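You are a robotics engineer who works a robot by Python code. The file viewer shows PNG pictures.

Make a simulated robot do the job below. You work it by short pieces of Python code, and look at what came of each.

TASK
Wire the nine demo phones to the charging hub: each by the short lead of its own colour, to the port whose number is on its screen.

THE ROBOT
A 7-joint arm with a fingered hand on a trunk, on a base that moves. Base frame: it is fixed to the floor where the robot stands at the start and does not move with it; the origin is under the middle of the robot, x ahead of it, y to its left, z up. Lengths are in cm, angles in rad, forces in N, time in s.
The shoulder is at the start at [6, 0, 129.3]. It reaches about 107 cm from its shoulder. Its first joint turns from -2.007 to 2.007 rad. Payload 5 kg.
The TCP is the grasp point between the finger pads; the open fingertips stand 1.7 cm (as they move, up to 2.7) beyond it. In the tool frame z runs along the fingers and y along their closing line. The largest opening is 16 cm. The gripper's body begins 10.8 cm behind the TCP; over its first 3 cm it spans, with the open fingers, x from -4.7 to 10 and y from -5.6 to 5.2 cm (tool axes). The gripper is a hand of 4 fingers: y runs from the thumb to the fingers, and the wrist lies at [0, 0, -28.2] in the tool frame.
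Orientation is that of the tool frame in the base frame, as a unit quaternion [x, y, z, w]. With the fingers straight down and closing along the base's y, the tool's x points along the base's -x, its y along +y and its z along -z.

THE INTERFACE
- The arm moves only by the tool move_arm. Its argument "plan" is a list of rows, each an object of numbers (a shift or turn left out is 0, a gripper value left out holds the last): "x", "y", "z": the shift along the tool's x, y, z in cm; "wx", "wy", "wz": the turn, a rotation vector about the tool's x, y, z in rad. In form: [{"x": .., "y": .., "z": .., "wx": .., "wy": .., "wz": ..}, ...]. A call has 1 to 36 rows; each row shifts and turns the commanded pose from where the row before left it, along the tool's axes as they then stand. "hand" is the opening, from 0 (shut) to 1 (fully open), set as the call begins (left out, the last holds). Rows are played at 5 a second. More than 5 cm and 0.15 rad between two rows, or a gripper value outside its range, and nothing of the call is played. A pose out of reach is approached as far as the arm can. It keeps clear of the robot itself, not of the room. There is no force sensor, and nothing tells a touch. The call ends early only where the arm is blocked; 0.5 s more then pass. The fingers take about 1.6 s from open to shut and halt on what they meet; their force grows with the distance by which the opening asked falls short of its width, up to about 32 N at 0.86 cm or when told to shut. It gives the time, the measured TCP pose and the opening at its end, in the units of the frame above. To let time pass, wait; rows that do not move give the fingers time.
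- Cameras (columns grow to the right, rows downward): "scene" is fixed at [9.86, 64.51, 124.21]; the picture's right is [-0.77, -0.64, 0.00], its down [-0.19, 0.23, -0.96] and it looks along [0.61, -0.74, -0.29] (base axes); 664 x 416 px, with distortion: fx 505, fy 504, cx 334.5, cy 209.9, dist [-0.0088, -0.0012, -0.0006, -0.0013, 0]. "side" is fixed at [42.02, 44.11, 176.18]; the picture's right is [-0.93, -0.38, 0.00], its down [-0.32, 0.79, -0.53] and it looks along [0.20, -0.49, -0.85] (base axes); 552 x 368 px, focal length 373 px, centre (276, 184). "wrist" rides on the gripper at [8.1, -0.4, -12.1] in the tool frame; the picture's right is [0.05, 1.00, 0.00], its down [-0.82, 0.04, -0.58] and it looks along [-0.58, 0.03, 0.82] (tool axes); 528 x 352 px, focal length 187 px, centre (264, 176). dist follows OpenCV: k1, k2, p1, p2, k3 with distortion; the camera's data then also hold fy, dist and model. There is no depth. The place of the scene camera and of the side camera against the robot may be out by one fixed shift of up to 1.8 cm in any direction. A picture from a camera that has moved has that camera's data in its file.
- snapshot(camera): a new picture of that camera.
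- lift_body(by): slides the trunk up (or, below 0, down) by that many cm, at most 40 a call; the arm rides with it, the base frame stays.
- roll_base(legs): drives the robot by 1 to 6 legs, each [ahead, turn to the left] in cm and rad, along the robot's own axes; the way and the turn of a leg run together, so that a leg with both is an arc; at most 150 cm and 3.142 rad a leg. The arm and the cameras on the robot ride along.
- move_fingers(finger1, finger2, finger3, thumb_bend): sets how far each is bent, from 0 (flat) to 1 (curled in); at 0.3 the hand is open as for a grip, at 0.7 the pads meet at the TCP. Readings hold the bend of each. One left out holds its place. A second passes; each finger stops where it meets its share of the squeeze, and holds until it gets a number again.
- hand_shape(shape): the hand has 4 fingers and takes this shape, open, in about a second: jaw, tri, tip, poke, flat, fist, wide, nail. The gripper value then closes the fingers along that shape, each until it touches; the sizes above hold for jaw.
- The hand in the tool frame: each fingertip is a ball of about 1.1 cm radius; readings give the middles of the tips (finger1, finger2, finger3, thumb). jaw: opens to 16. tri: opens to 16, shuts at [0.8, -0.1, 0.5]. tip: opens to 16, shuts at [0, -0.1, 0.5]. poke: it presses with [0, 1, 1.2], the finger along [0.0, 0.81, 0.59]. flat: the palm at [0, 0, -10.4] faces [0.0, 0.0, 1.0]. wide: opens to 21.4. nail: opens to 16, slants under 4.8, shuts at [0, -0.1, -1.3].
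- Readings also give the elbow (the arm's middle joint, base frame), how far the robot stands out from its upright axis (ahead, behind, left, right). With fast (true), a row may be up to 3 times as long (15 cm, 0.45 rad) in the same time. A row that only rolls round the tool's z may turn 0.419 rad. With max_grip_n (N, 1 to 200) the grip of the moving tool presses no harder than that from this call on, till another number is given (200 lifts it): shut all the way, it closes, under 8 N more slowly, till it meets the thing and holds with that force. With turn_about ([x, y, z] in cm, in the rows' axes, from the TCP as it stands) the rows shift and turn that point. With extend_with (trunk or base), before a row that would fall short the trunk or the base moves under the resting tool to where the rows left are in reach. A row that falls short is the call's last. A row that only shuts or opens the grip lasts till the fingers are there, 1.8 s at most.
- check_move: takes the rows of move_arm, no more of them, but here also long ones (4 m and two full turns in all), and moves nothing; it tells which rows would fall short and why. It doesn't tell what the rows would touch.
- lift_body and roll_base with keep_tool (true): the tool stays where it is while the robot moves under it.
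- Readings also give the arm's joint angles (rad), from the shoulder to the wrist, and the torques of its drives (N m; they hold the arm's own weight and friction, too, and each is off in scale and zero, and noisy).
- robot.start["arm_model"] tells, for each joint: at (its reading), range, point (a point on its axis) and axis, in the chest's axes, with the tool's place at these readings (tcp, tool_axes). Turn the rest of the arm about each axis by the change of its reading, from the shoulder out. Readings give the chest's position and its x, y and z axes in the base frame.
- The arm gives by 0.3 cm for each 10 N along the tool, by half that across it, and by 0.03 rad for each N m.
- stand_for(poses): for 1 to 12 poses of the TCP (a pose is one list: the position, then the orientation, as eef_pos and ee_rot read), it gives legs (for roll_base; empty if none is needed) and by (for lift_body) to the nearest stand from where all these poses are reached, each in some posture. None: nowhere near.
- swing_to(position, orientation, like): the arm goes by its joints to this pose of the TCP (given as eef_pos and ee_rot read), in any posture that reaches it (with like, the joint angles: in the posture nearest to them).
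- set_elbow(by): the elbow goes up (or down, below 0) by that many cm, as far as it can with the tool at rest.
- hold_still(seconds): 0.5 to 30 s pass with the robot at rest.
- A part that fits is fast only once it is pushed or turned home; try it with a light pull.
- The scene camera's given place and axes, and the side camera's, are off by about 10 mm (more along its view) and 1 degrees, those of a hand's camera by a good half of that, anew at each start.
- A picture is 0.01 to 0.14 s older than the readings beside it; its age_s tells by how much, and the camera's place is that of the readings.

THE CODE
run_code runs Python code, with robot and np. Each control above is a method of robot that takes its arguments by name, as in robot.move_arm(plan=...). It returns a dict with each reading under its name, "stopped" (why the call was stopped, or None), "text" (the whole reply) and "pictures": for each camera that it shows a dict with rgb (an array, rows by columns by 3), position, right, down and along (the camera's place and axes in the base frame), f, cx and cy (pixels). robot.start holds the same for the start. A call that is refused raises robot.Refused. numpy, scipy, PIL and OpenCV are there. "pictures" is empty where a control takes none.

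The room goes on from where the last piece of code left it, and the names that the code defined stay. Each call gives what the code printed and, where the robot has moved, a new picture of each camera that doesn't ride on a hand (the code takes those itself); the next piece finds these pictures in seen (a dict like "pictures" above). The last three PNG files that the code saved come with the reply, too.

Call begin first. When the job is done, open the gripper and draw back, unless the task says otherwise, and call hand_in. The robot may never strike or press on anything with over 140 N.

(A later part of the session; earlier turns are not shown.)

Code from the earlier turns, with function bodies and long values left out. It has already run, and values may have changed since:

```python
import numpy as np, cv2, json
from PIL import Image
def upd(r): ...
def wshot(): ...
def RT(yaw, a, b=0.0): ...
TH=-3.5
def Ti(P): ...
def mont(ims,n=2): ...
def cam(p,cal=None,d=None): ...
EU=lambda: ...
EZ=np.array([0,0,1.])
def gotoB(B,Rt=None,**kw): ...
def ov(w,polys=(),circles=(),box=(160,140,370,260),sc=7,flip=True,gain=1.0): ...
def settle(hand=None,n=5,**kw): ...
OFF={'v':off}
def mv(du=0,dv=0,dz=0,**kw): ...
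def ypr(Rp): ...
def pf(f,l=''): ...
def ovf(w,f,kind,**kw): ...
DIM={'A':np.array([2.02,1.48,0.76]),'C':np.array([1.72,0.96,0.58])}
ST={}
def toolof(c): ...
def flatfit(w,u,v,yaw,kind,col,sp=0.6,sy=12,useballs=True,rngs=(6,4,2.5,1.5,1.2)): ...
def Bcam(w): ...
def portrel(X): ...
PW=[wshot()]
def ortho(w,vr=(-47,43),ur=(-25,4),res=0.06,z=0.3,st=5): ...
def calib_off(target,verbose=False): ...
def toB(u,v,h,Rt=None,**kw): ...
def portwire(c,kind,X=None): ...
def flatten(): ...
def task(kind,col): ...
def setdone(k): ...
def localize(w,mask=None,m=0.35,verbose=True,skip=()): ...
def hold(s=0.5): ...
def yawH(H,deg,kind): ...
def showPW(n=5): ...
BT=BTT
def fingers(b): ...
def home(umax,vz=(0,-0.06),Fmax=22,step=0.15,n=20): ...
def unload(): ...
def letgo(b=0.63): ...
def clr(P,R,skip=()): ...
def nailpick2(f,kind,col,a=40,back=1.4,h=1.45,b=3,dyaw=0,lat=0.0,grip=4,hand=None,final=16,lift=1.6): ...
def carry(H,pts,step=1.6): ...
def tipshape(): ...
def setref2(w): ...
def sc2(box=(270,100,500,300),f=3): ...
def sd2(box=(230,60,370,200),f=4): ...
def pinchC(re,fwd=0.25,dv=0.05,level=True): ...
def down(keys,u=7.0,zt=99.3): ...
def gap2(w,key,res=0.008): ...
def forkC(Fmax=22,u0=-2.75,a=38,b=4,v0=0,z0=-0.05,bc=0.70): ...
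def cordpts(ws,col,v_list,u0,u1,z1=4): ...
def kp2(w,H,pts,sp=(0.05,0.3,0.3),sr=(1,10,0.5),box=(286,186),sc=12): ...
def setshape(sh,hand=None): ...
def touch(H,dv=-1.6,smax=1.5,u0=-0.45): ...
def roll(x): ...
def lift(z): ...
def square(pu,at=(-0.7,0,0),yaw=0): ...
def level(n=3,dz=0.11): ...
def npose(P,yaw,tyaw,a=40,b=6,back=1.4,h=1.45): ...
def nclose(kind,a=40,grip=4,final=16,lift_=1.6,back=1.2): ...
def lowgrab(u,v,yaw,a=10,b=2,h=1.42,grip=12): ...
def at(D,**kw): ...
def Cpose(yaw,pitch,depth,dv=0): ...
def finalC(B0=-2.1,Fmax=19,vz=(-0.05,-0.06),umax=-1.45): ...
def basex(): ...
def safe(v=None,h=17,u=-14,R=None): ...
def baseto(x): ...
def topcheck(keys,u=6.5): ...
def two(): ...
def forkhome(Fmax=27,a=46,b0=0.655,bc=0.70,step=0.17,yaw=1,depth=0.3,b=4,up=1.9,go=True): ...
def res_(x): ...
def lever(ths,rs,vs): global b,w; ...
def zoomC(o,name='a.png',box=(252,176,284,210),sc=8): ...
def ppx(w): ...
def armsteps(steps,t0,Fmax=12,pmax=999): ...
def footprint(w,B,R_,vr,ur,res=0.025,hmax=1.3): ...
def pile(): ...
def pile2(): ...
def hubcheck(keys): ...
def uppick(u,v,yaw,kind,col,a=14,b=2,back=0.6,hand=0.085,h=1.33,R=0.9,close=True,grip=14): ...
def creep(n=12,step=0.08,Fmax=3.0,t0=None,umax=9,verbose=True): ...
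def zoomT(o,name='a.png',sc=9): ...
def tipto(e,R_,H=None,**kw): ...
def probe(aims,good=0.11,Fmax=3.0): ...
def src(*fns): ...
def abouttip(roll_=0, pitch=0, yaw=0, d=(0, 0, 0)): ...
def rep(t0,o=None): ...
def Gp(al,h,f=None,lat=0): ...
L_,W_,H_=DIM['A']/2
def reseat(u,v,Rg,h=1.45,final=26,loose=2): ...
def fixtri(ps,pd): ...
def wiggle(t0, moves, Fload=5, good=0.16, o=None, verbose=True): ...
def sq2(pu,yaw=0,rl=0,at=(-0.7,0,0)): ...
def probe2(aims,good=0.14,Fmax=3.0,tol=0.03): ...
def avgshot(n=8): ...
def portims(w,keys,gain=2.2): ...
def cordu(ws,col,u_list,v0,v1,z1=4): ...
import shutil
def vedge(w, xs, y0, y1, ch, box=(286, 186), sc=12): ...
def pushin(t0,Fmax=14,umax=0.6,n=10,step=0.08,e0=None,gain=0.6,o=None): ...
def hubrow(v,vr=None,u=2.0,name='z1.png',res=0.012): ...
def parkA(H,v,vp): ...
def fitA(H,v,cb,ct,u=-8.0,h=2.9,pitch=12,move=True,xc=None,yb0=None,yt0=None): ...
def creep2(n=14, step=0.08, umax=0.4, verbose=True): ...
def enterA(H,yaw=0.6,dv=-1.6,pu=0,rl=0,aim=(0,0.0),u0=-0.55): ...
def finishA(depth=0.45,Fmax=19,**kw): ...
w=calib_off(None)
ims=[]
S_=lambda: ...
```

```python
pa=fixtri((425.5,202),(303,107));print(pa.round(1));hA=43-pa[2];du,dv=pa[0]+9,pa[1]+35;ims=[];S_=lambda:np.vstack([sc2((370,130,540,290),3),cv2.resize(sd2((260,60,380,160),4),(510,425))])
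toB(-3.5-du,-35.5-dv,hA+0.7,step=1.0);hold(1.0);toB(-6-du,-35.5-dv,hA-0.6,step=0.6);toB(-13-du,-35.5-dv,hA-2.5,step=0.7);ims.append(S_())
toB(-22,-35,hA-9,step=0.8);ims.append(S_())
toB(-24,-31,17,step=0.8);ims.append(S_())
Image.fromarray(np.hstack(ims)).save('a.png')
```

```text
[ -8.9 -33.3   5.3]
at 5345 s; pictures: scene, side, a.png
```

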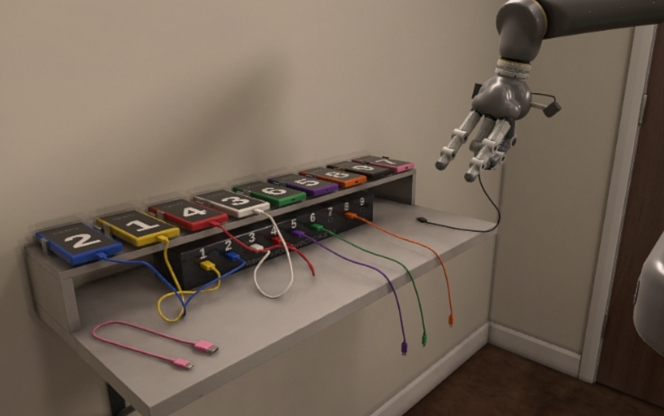

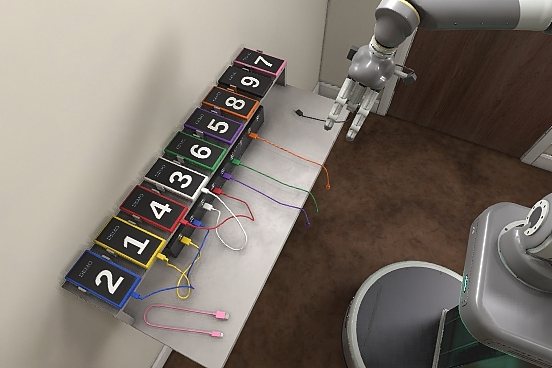

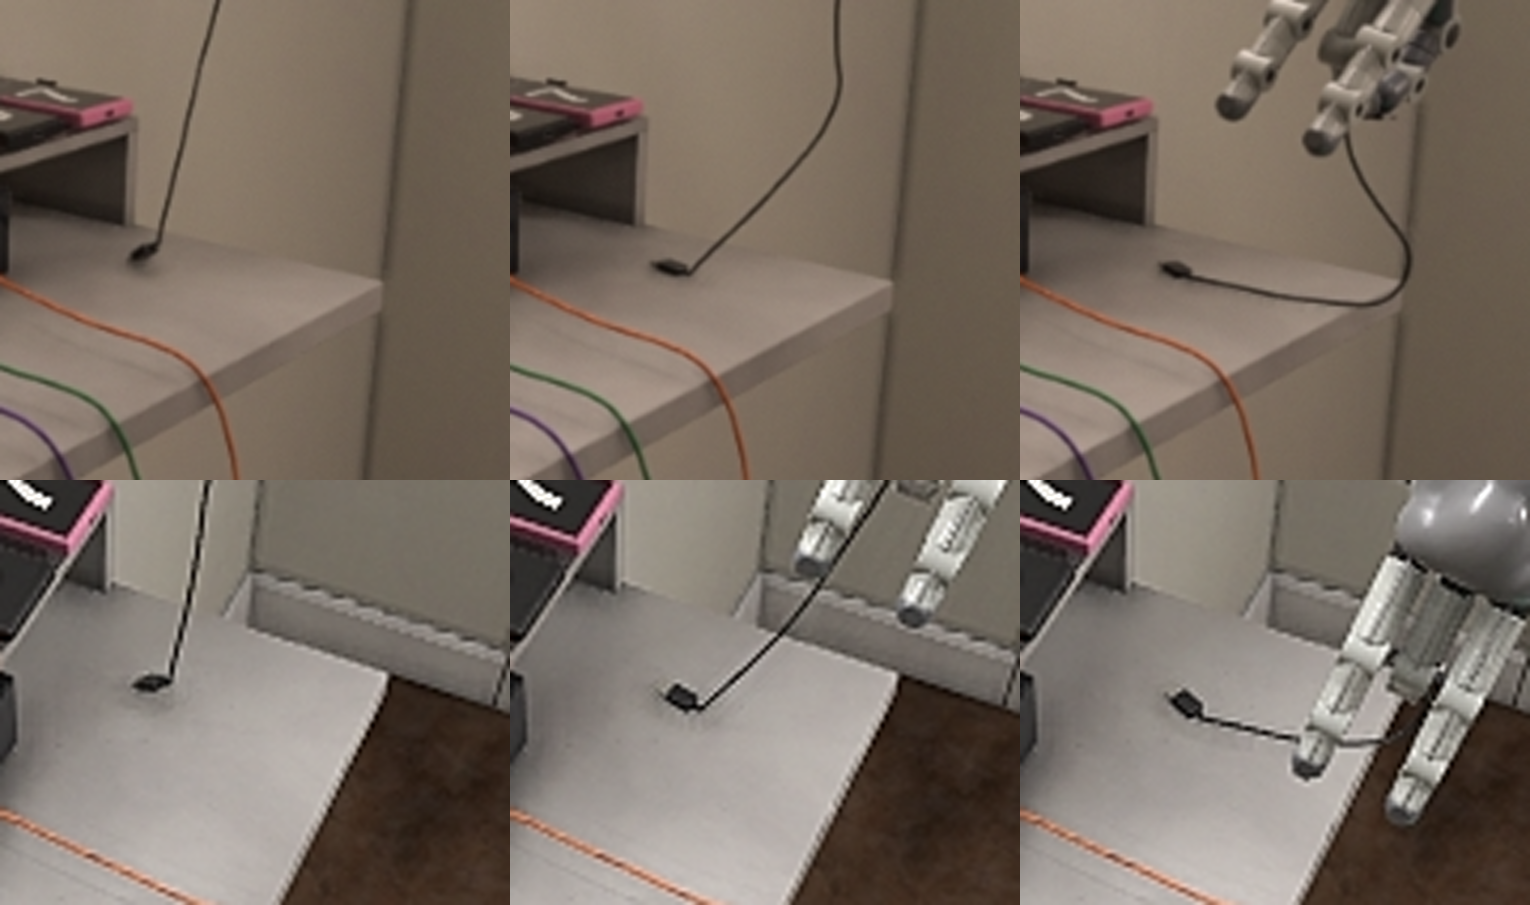

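```python
toB(-20,-27.5,9,RT(TH-15,10,4),step=0.8);toB(-16.5,-26.5,2.0,RT(TH-15,10,5),step=0.8);i0=S_();settle(0.16,max_grip_n=32);flatten();hold(0.5);mv(0,0,6,step=1)
toB(-10,-33,14,RT(TH,0),step=1.5);hold();w=calib_off(None);w1=w
Image.fromarray(ortho(w,vr=(-46,-14),ur=(-22,2),res=0.035,st=2)).save('a.png')
Image.fromarray(np.hstack([i0,S_()])).save('z1.png')
```

```text
idle [2.99, 12.68, -1.57] [-3.0, 12.58, -1.62]
at 5358 s; pictures: scene, side, a.png, z1.png
```

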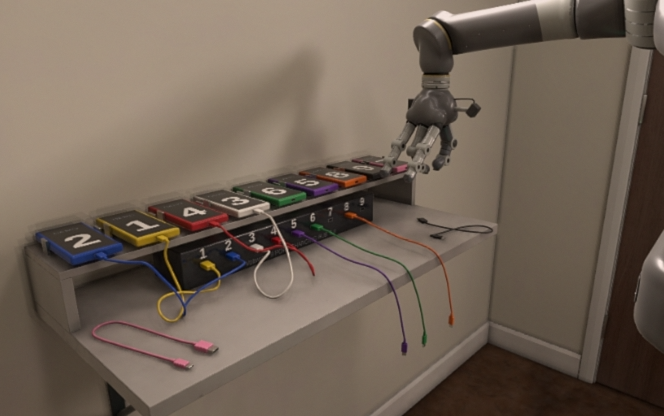

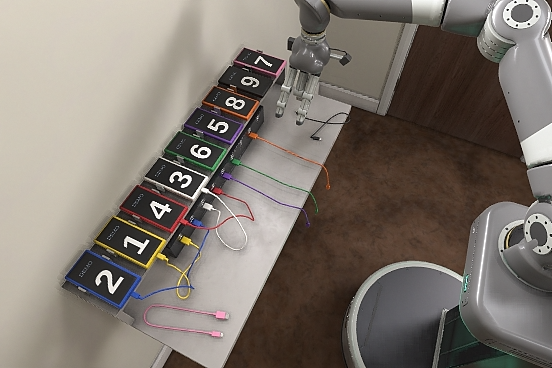

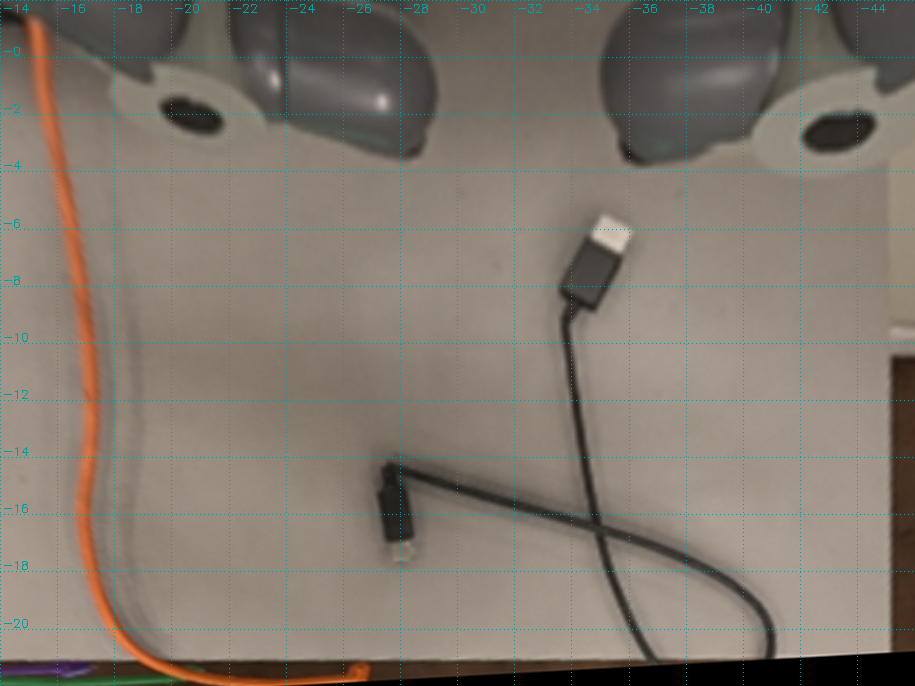

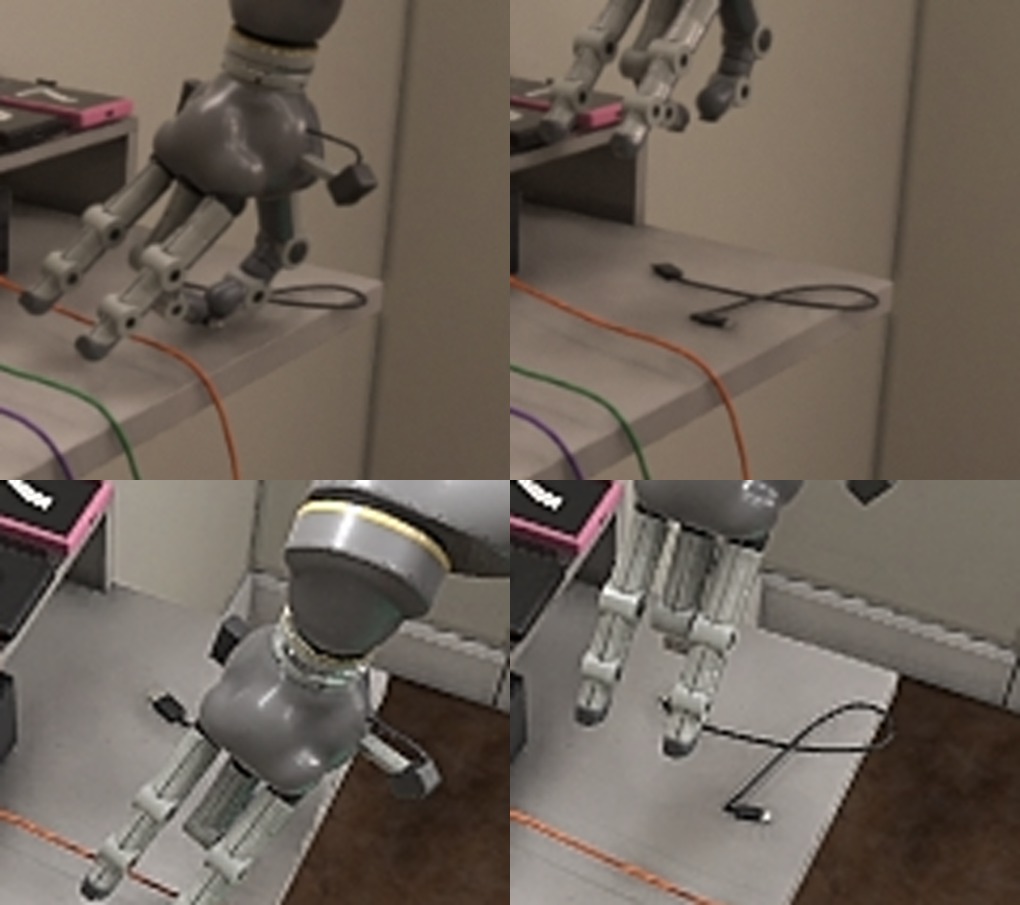

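```python
settle(0.10,max_grip_n=32);flatten();toB(-8,-34.4,4.6,RT(TH-8,14),step=1.5,pad=1);hold();w=calib_off(None)
f=flatfit(w,-7.5,-34.65,-27,'A','any',sp=0.3,sy=6,rngs=(4,3,2,1.5));f=flatfit(w,*Ti(f[0])[:2],ypr(f[1])[0],'A','any',rngs=(2,1.5,1.2));pf(f)
Image.fromarray(ovf(w,f,'A',gain=1.4,sc=8)).save('z2.png');fA=f
y=ypr(f[1])[0];R_=RT(TH+y,40,6)
for h in(3.3,1.42): print(clr(Gp(-1.4,h)-R_.apply(BT),R_))
```

```text
idle [3.01, 12.74, -1.74] [-3.03, 12.44, -1.56]
 [ -7.67 -34.66  85.47] [-27.79  -0.     0.  ] rms 0.29 n 56 dx [-0.   -0.   -0.    0.    0.   -0.02]
{}
{'table/thumb': 0.07}
at 5365 s; pictures: scene, side, z2.png
```

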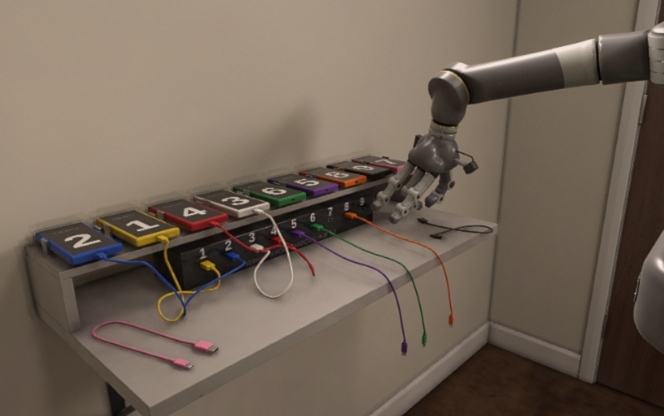

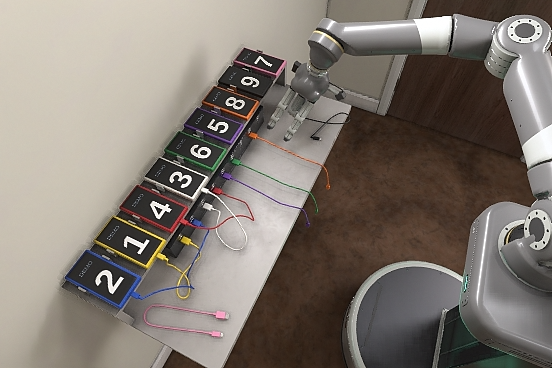

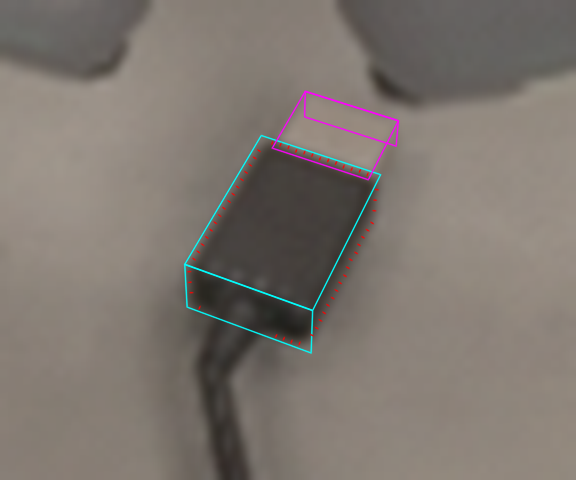

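```python
toB(-9,-34,5.5,RT(TH-20,32,5),step=1.0,pad=1)
H=nailpick2(fA,'A','black',a=40,back=1.4,h=1.42,b=6,hand=0.1,final=22);ST['H']=H;shutil.copy('a.png','z2.png');ims=[]
carry(H,[(-10,-34,7,-20),(-13,-33,16,-10)],step=1.1);ims.append(sc2((360,60,560,330),2.2))
carry(H,[(-14,-32,28,0),(-14,-30,39,0)],step=1.1);ims.append(sc2((360,20,560,290),2.2))
Image.fromarray(np.hstack(ims)).save('a.png')
```

```text
err [ 0.08 -0.04 -0.61] k 2 Fz 0 n 52 0.57
  err [-0.06  0.   -0.01] k 1 Fz -0 n 48 0.56
  idle [3.04, 12.35, -1.42] [-2.97, 12.5, -1.57]
  gap 1.56 [ 0.03  1.43 -1.11] [-0.09 -1.73 -1.41]
at 5391 s; pictures: scene, side, z2.png, a.png
```

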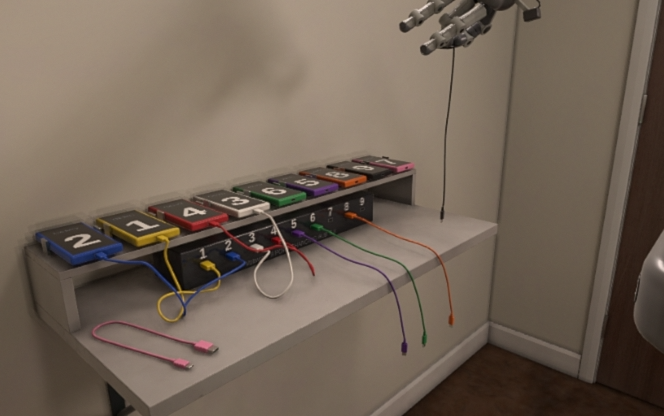

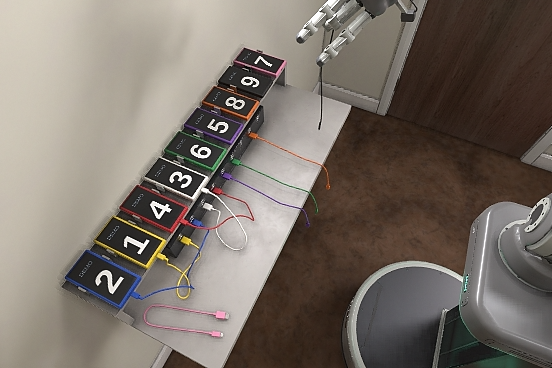

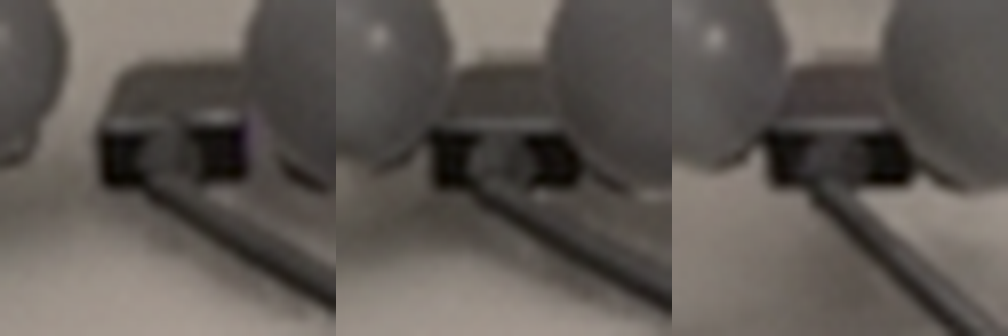

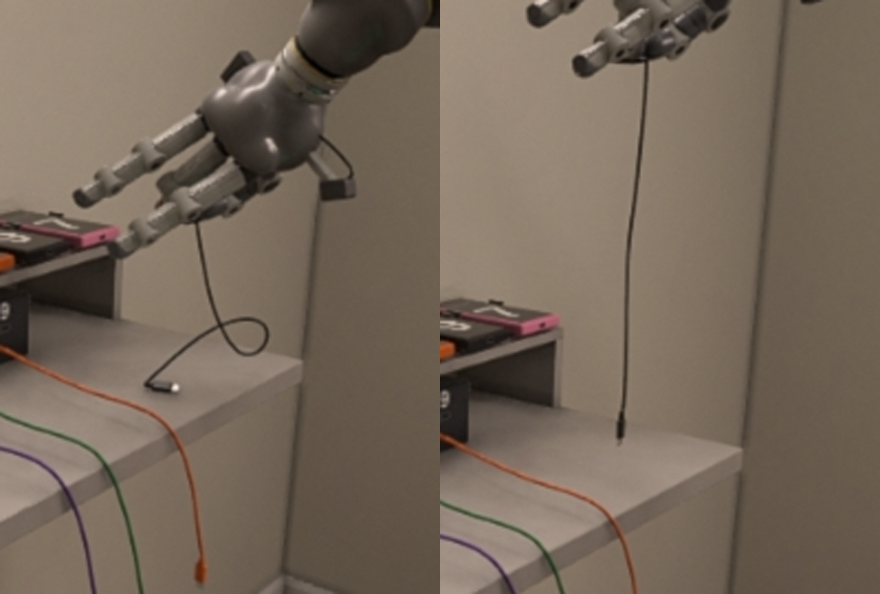

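```python
Hp=H;carry(H,[(-24.5,-28.5,39,0)],step=1.5);hold(1.0);carry(H,[(-24,-28.5,17,0)],step=1.5);hold(0.5);carry(H,[(-16,-27,10,0),(-10,-24.5,7,0)],step=1.2)
H=fitA(Hp,-24.2,(0.4,0.4,0.2),(0.4,0.4,0.2))
```

```text
xl 118 bot [331. 332. 332. 332. 333. 333. 332.] slope 0.3 top [144. 141. 122. 123. 122. 141. 141.] slope -1.9 model [217. 335.] [238. 137.]
  kp dx [-0.   -0.07 -0.01] [-1.  -2.4  0. ] res [-0.05  0.07 -0.03  0.  ]
   [-0.3  -0.12  0.43] [-2.  -2.4  0.1]
at 5405 s; pictures: scene, side, z1.png
```

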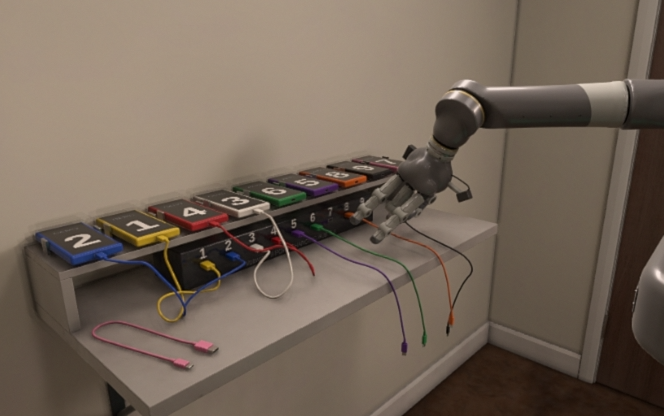

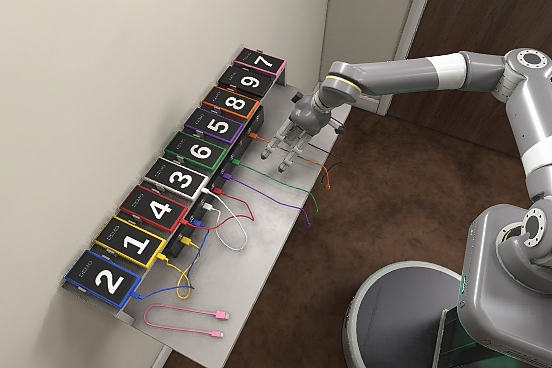

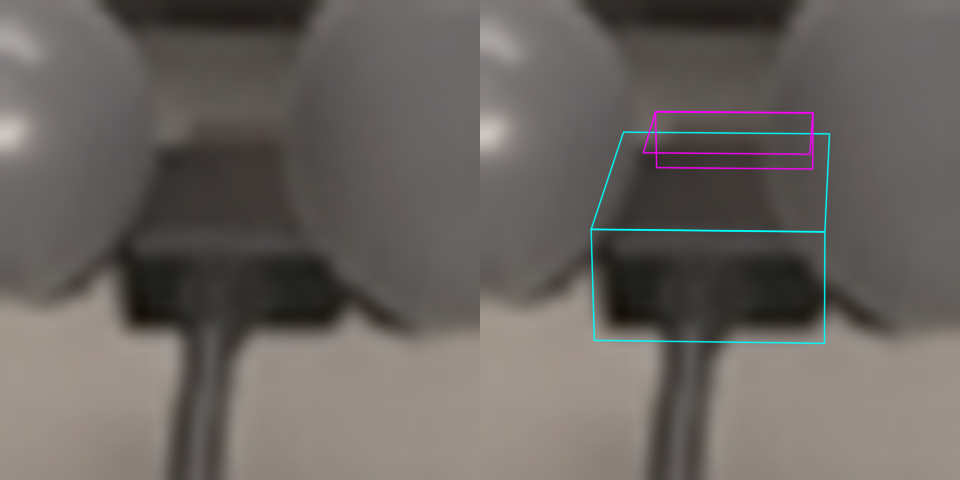

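```python
w=ST['wb']
pts=[((L_,0,H_),(None,141)),((-L_,0.47,-H_),(None,341)),((-L_,-0.45,-H_),(None,342.5)),((-L_,0,0),(228,None))]
H=kp2(w,Hp,pts,sp=(0.03,0.3,0.3),sr=(2.5,2.5,0.5));H=yawH(H,-1.0,'A');print(H[0].round(2),(RT(0,40)*H[1]).as_euler('xyz',degrees=True).round(1))
o,t0,L=enterA(H,yaw=0.5)
```

```text
kp dx [-0.   -0.07 -0.04] [-0.9 -0.4  0. ] res [-0.01  0.03 -0.03  0.  ]
[-0.29 -0.14  0.45] [-1.9 -0.4 -1. ]
  sq [-2.   -1.67  0.18] [ 0.3 -0.   0.1] tool [-0.4 39.6  2.5] {'hub/f3': 0.41}
  sq [-0.86 -1.68 -0.06] [0.3 0.  0. ] tool [-0.3 39.6  2.5] {'hub/f3': 0.29}
  fine rmmm [-0.61 -1.63 -0.  ]
   [-0.50 -1.62 0.01|1] [-0.43 -1.61 0.03|1] [-0.34 -1.62 0.03|-0] [-0.19 -1.60 0.01|0] [-0.12 -1.58 -0.00|1] [-0.12 -1.59 0.03|1] [-0.11 -1.61 0.04|1]
  fine rm [-0.14  0.01  0.01]
   [-0.02 0.01 -0.01|-0] [0.04 0.02 0.03|-2] [0.12 0.02 0.02|0] [0.13 0.02 0.03|2] [0.16 0.02 0.03|2] [0.19 0.02 0.03|1] [0.21 0.01 0.02|2] [0.22 0.01 0.02|2] [0.23 0.02 0.02|1]
  slip [-1.1 -0.3  0.1] [0.2 0.  0.1] {'hub/f3': 0.54, 'shelf/f3': 0.89, 'phones/f3': 1.3, 'plug HP8/f2': 0.55}
at 5429 s; pictures: scene, side, a.png
```

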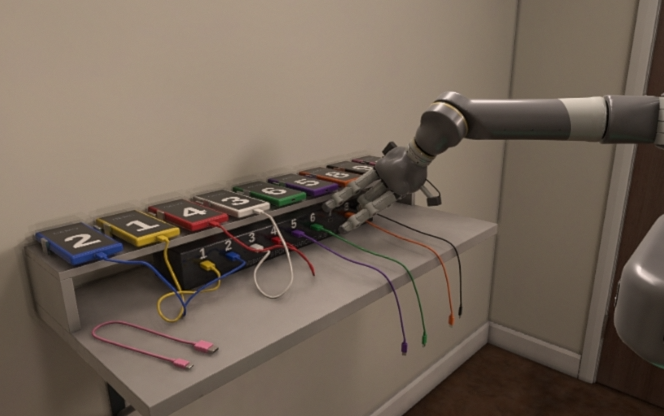

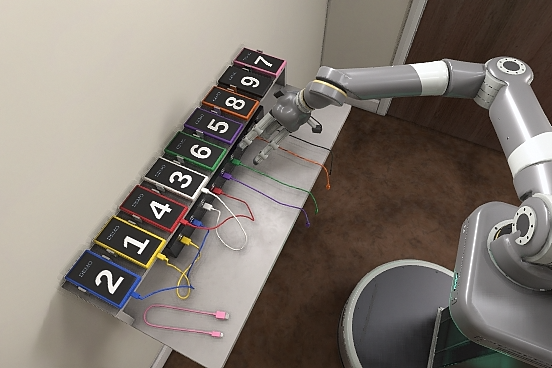

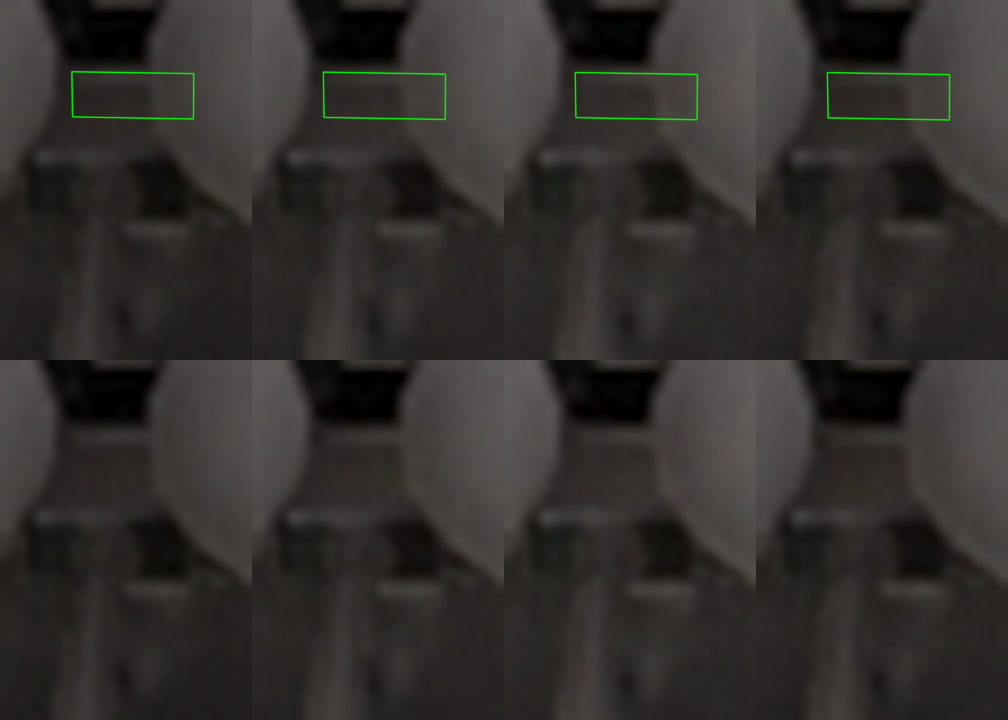

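```python
o,e,F=pushin(t0,Fmax=12.5,umax=0.5,e0=np.array([0,0.02,0.0]));PW[:]=o;showPW(6);p,R=toolof(cam(o[-1]));print(clr(p,R))
```

```text
0.23 0.01 0.02 | F 2.0 -1.0 0.3 | slip -1.0 -0.3 0.1
  0.24 0.00 0.02 | F 5.2 -0.4 -1.1 | slip -1.1 -0.3 0.1
  0.29 -0.01 -0.04 | F 3.4 -0.1 0.5 | slip -0.8 0.1 0.1
  0.47 -0.03 -0.07 | F 5.9 0.4 -0.6 | slip -1.0 -1.8 0.3
  0.47 -0.02 -0.05 | F 5.4 1.5 -0.2 | slip -1.2 -1.8 0.3
  0.50 0.03 0.01 | F 5.9 1.2 0.4 | slip -1.9 -1.7 0.5
{'hub/f3': 0.28, 'shelf/f3': 0.63, 'phones/f3': 1.06, 'plug HP8/f2': 0.43}
at 5432 s; pictures: scene, side, a.png
```

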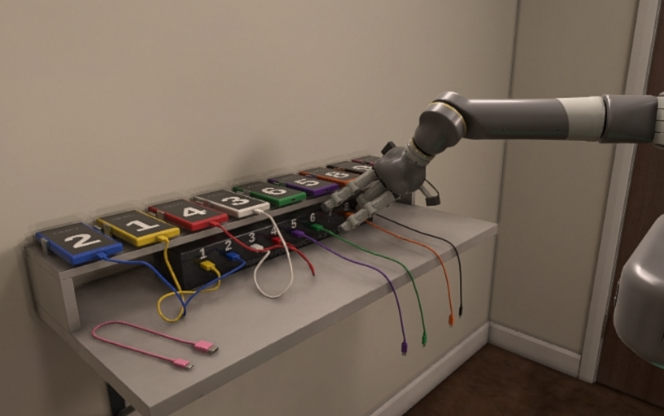

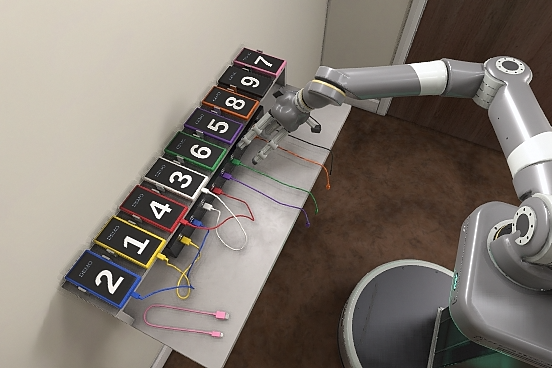

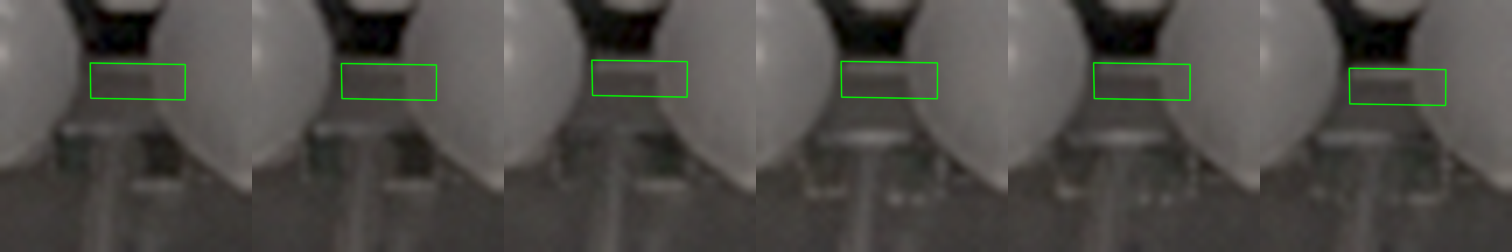

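```python
print(o[-1]['tips'][[1,3]]);setref2(o[-1])
o2,e,F=pushin(t0,Fmax=10,umax=0.68,e0=np.array([0,0.02,0.09]),n=5,step=0.07)
Image.fromarray(mont([ov(x,portwire(cam(x),'A'),box=(248,146,284,184),sc=8,gain=2.2) for x in [o[0],o[-1]]+o2[-3:]],5)).save('a.png');p,R=toolof(cam(o2[-1]));print(clr(p,R),o2[-1]['tips'][[1,3]])
```

```text
[[-0.02  1.41 -1.06]
 [-0.09 -1.73 -1.41]]
  0.70 0.09 0.03 | F 2.6 1.4 0.2 | slip -0.9 -1.9 -0.1
{'hub/f3': 0.15, 'shelf/f3': 0.48, 'phones/f3': 0.92, 'plug HP8/f2': 0.38} [[ 0.05  1.24 -1.13]
 [-0.09 -1.73 -1.41]]
at 5433 s; pictures: scene, side, a.png
```

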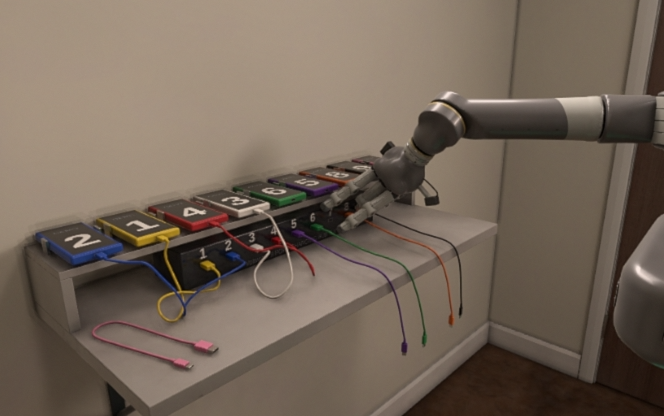

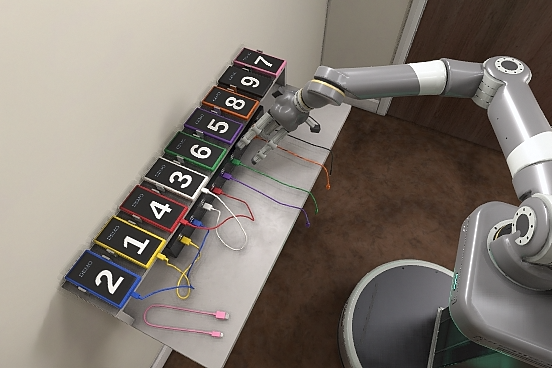

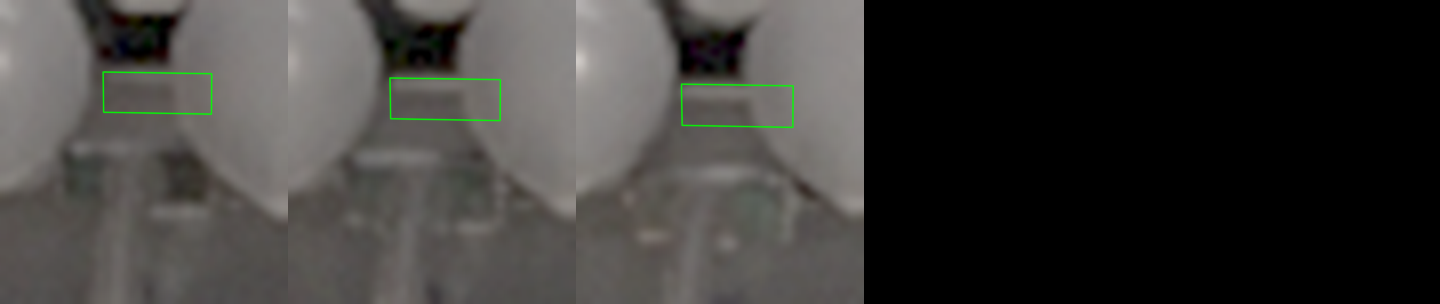

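```python
unload();settle(0.10,max_grip_n=32);flatten();o=[wshot()];localize(o[0],skip=ST['skip'],verbose=False);mv(-1.5,0,0.9,check=False);mv(-1.0,0,1.2,check=False);w=avgshot(4);o.append(w)
Image.fromarray(mont([ov(x,portwire(cam(x),'A'),box=(240,146,292,206),sc=8,gain=2.2) for x in o],2)).save('a.png');print(basex())
Image.fromarray(sd2((225,110,305,180),8)).save('z1.png')
```

```text
idle [3.0, 12.62, -1.63] [-2.99, 12.48, -1.59]
1.59
at 5438 s; pictures: scene, side, a.png, z1.png
```

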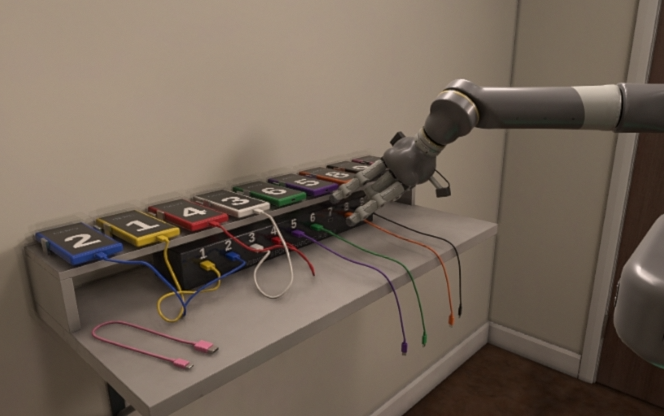

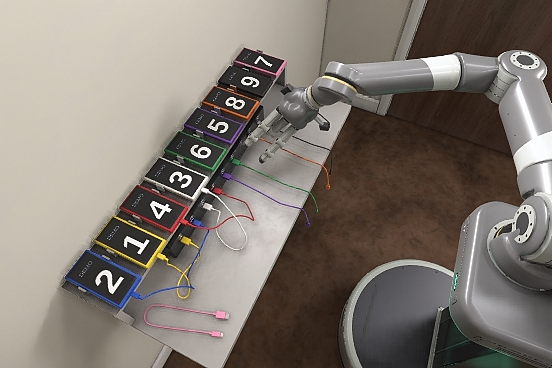

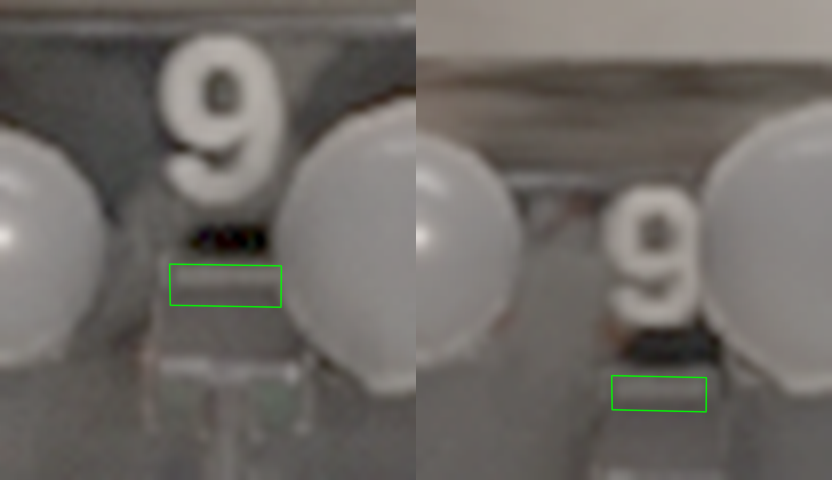

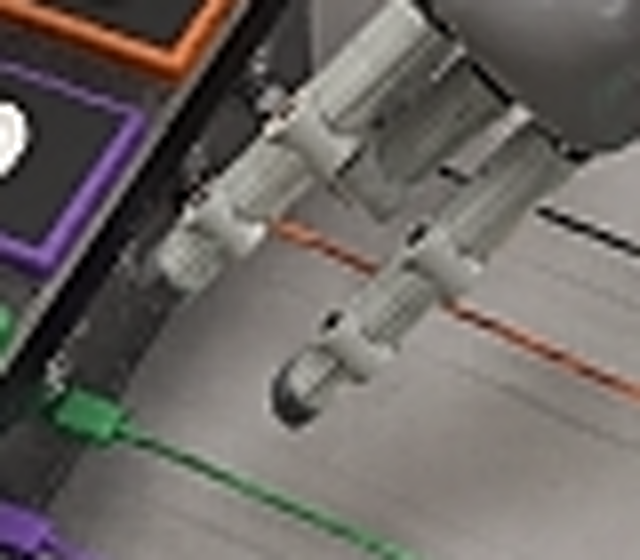

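```python
def forkman(re,Fmax=19,a=48,b0=0.655,bc=0.70,step=0.15,yaw=1,b=4,up=1.9,pitch=3.5):
    kind=ST['kind'];Lb=DIM[kind][0]+0.08;R_=RT(TH+yaw,a,b);re=np.array(re,float)
    upd(robot.move_arm(plan=[{}],max_grip_n=200));fingers(b0);tipshape()
    gotoB(ST['port']+(re[0]-1.6)*EU()+up*EZ-OFF['v'],R_,step=1.2,pad=1);hold();w=calib_off(None);localize(w,skip=ST['skip'],verbose=False)
    t=re+np.array([-1.35,0,-0.9*np.sin(np.radians(pitch))]);o=[]
    for i in range(4):
        d=t-portrel(Bcam(w))
        if np.abs(d[1:]).max()<0.08 and abs(d[0])<0.2: break
        mv(*(d*(1 if np.abs(d).max()>0.25 else 0.7)),step=1,pad=1,check=False);w=wshot();k=localize(w,skip=ST['skip'],verbose=False)
    o.append(w);fingers(0.685);mv(0.1,-t[1]*0.9,-t[2]*0.6,step=0.15,check=False);r=fingers(bc);w=wshot();localize(w,skip=ST['skip'],verbose=False);o.append(w)
    Image.fromarray(mont([ov(x,portwire(cam(x),'A'),box=(240,146,292,206),sc=7,gain=2.2) for x in o],2)).save('z2.png')
    why,L=home(-2.85,vz=(0,-0.03),Fmax=Fmax,step=step);mv(-0.9,0,0,check=False,step=0.45);letgo();return why,L
mv(-1,0,0.3,check=False);baseto(0)
why,L=forkman((-2.8,0,-0.18))
mv(0,0,3,check=False,step=1);safe(h=17,u=-10,v=-20);setshape('nail',0.1);flatten();w=hubrow(-20.6,vr=(-28,-14))
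```

```text
force [-4.02 0.03 -0.11|5 0 -1|2.47] [-3.90 0.00 -0.05|-0 0 2|2.47] [-3.86 0.03 -0.09|8 0 -0|2.32] [-3.82 0.04 0.06|8 -1 0|2.48] [-3.65 -0.01 -0.04|10 -0 1|2.21] [-3.56 -0.05 0.01|14 0 -1|2.36] [-3.59 -0.05 0.15|14 -2 -1|2.39] [-3.40 0.04 0.09|13 -1 -1|2.48] [-3.19 0.04 0.02|12 -1 -1|2.48] [-3.10 0.03 -0.03|17 -1 -1|2.48] [-3.06 0.02 -0.02|17 0 -1|2.43] [-3.04 0.02 -0.10|24 2 -2|2.31]
  idle [3.03, 12.62, -1.62] [-3.01, 12.58, -1.52]
at 5477 s; pictures: scene, side, z2.png, a.png, z1.png
```

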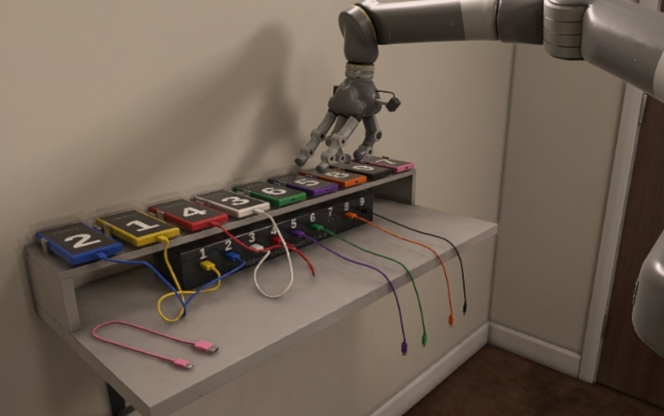

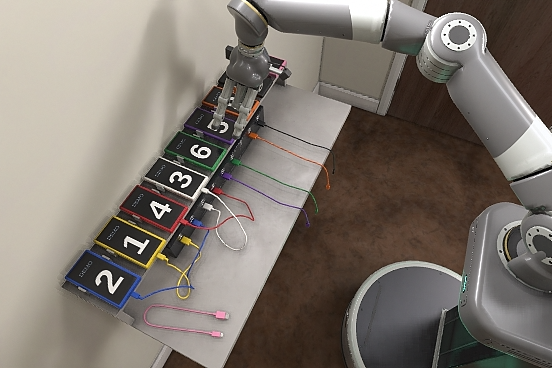

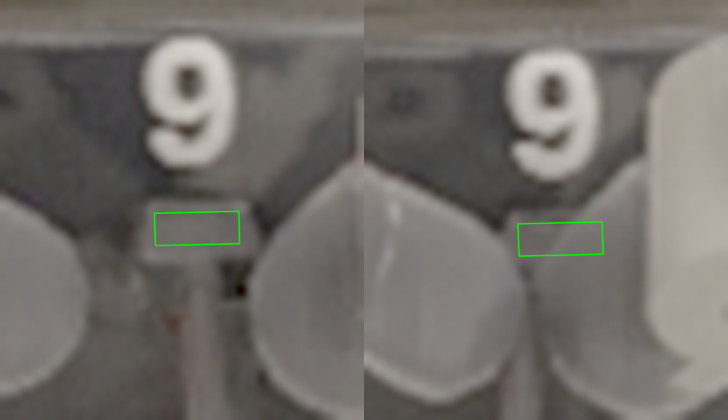

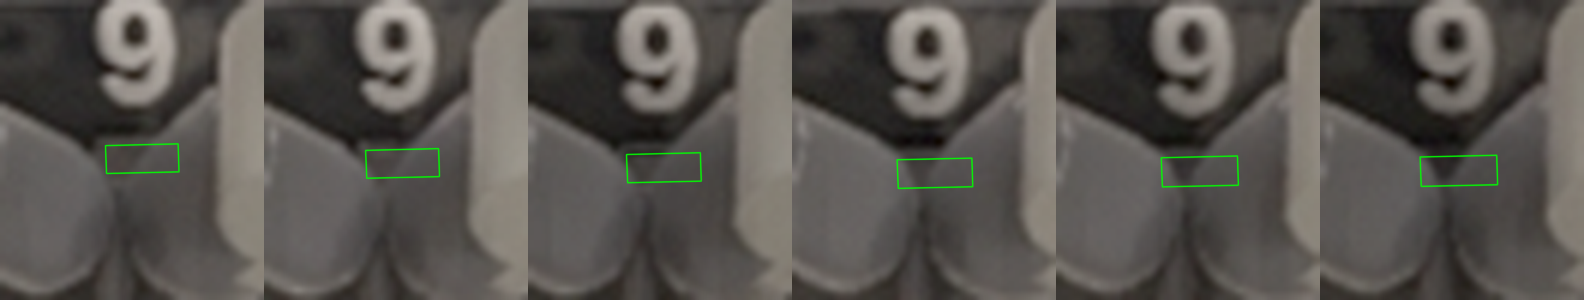

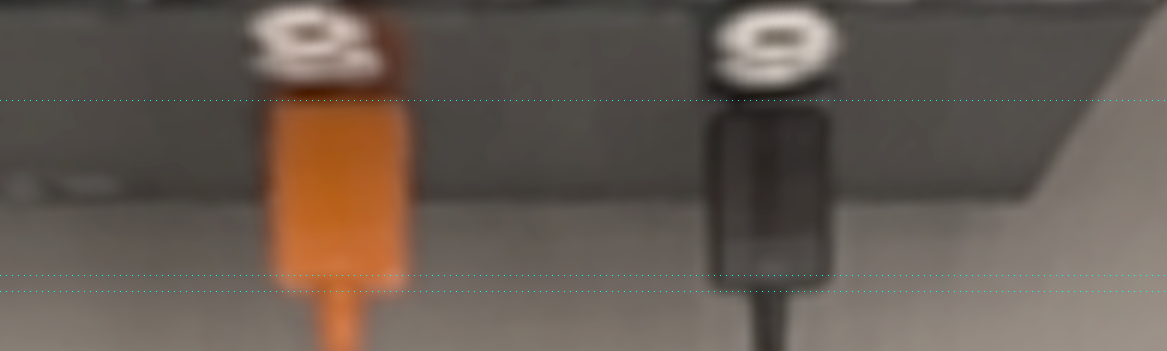

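```python
setdone('HP9'); task('A','pink')
safe(h=19,u=-15,v=33,R=RT(TH+15,5));toB(-16.2,33.7,5,RT(TH+15,10,-2),step=2,rstep=0.1);hold();w=calib_off(None)
Image.fromarray(ortho(w,vr=(27,39),ur=(-21,-11),res=0.02,st=1)).save('z2.png')
gap=lowgrab(-16.75,33.65,16,a=10,b=-2,h=1.4,grip=16);flatten()
```

```text
  grab h 1.2999999999999998 Fz -3 gap 1.16
  idle [2.99, 12.85, -1.87] [-2.95, 12.64, -1.71]
at 5499 s; pictures: scene, side, z2.png, a.png
```

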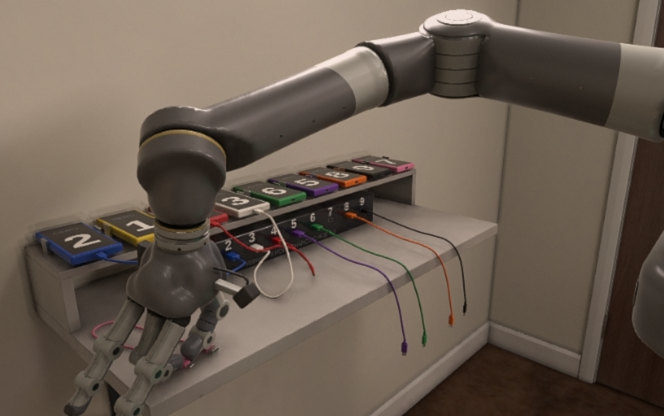

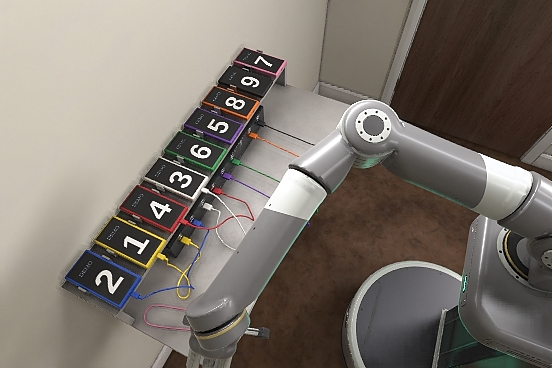

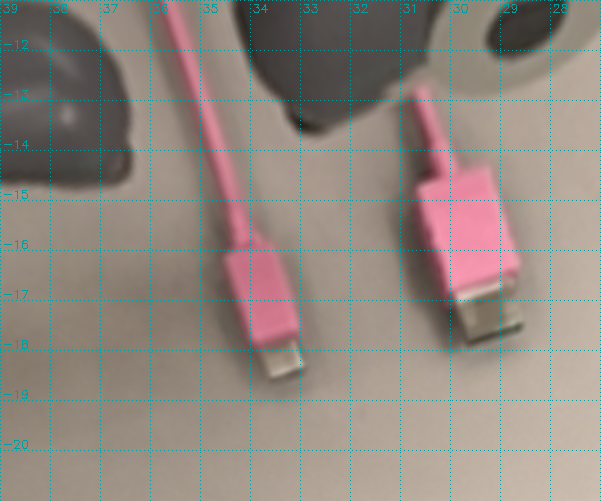

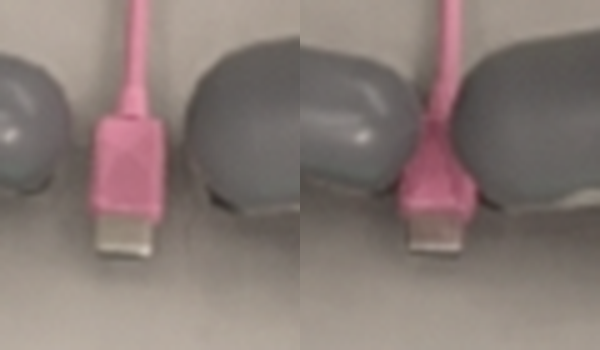

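```python
ims=[];S_=lambda:sc2((60,120,310,410),2.0)
toB(-17,33.6,3,step=0.7,check=False);toB(-24,32,6,RT(TH+20,10,2),step=1.0);ims.append(S_())
toB(-25,31,18,step=1.0);ims.append(S_())
toB(-18,28,32,RT(TH+30,10,2),step=1.0);toB(-14.5,25,42,RT(TH+40,10,2),step=1.0);hold(2);ims.append(S_())
Image.fromarray(np.hstack(ims)).save('a.png')
Image.fromarray(np.hstack([sc2((120,0,320,380),2),cv2.resize(sd2((130,180,290,340),4),(760,760))])).save('z1.png')
```

```text
at 5514 s; pictures: scene, side, a.png, z1.png
```

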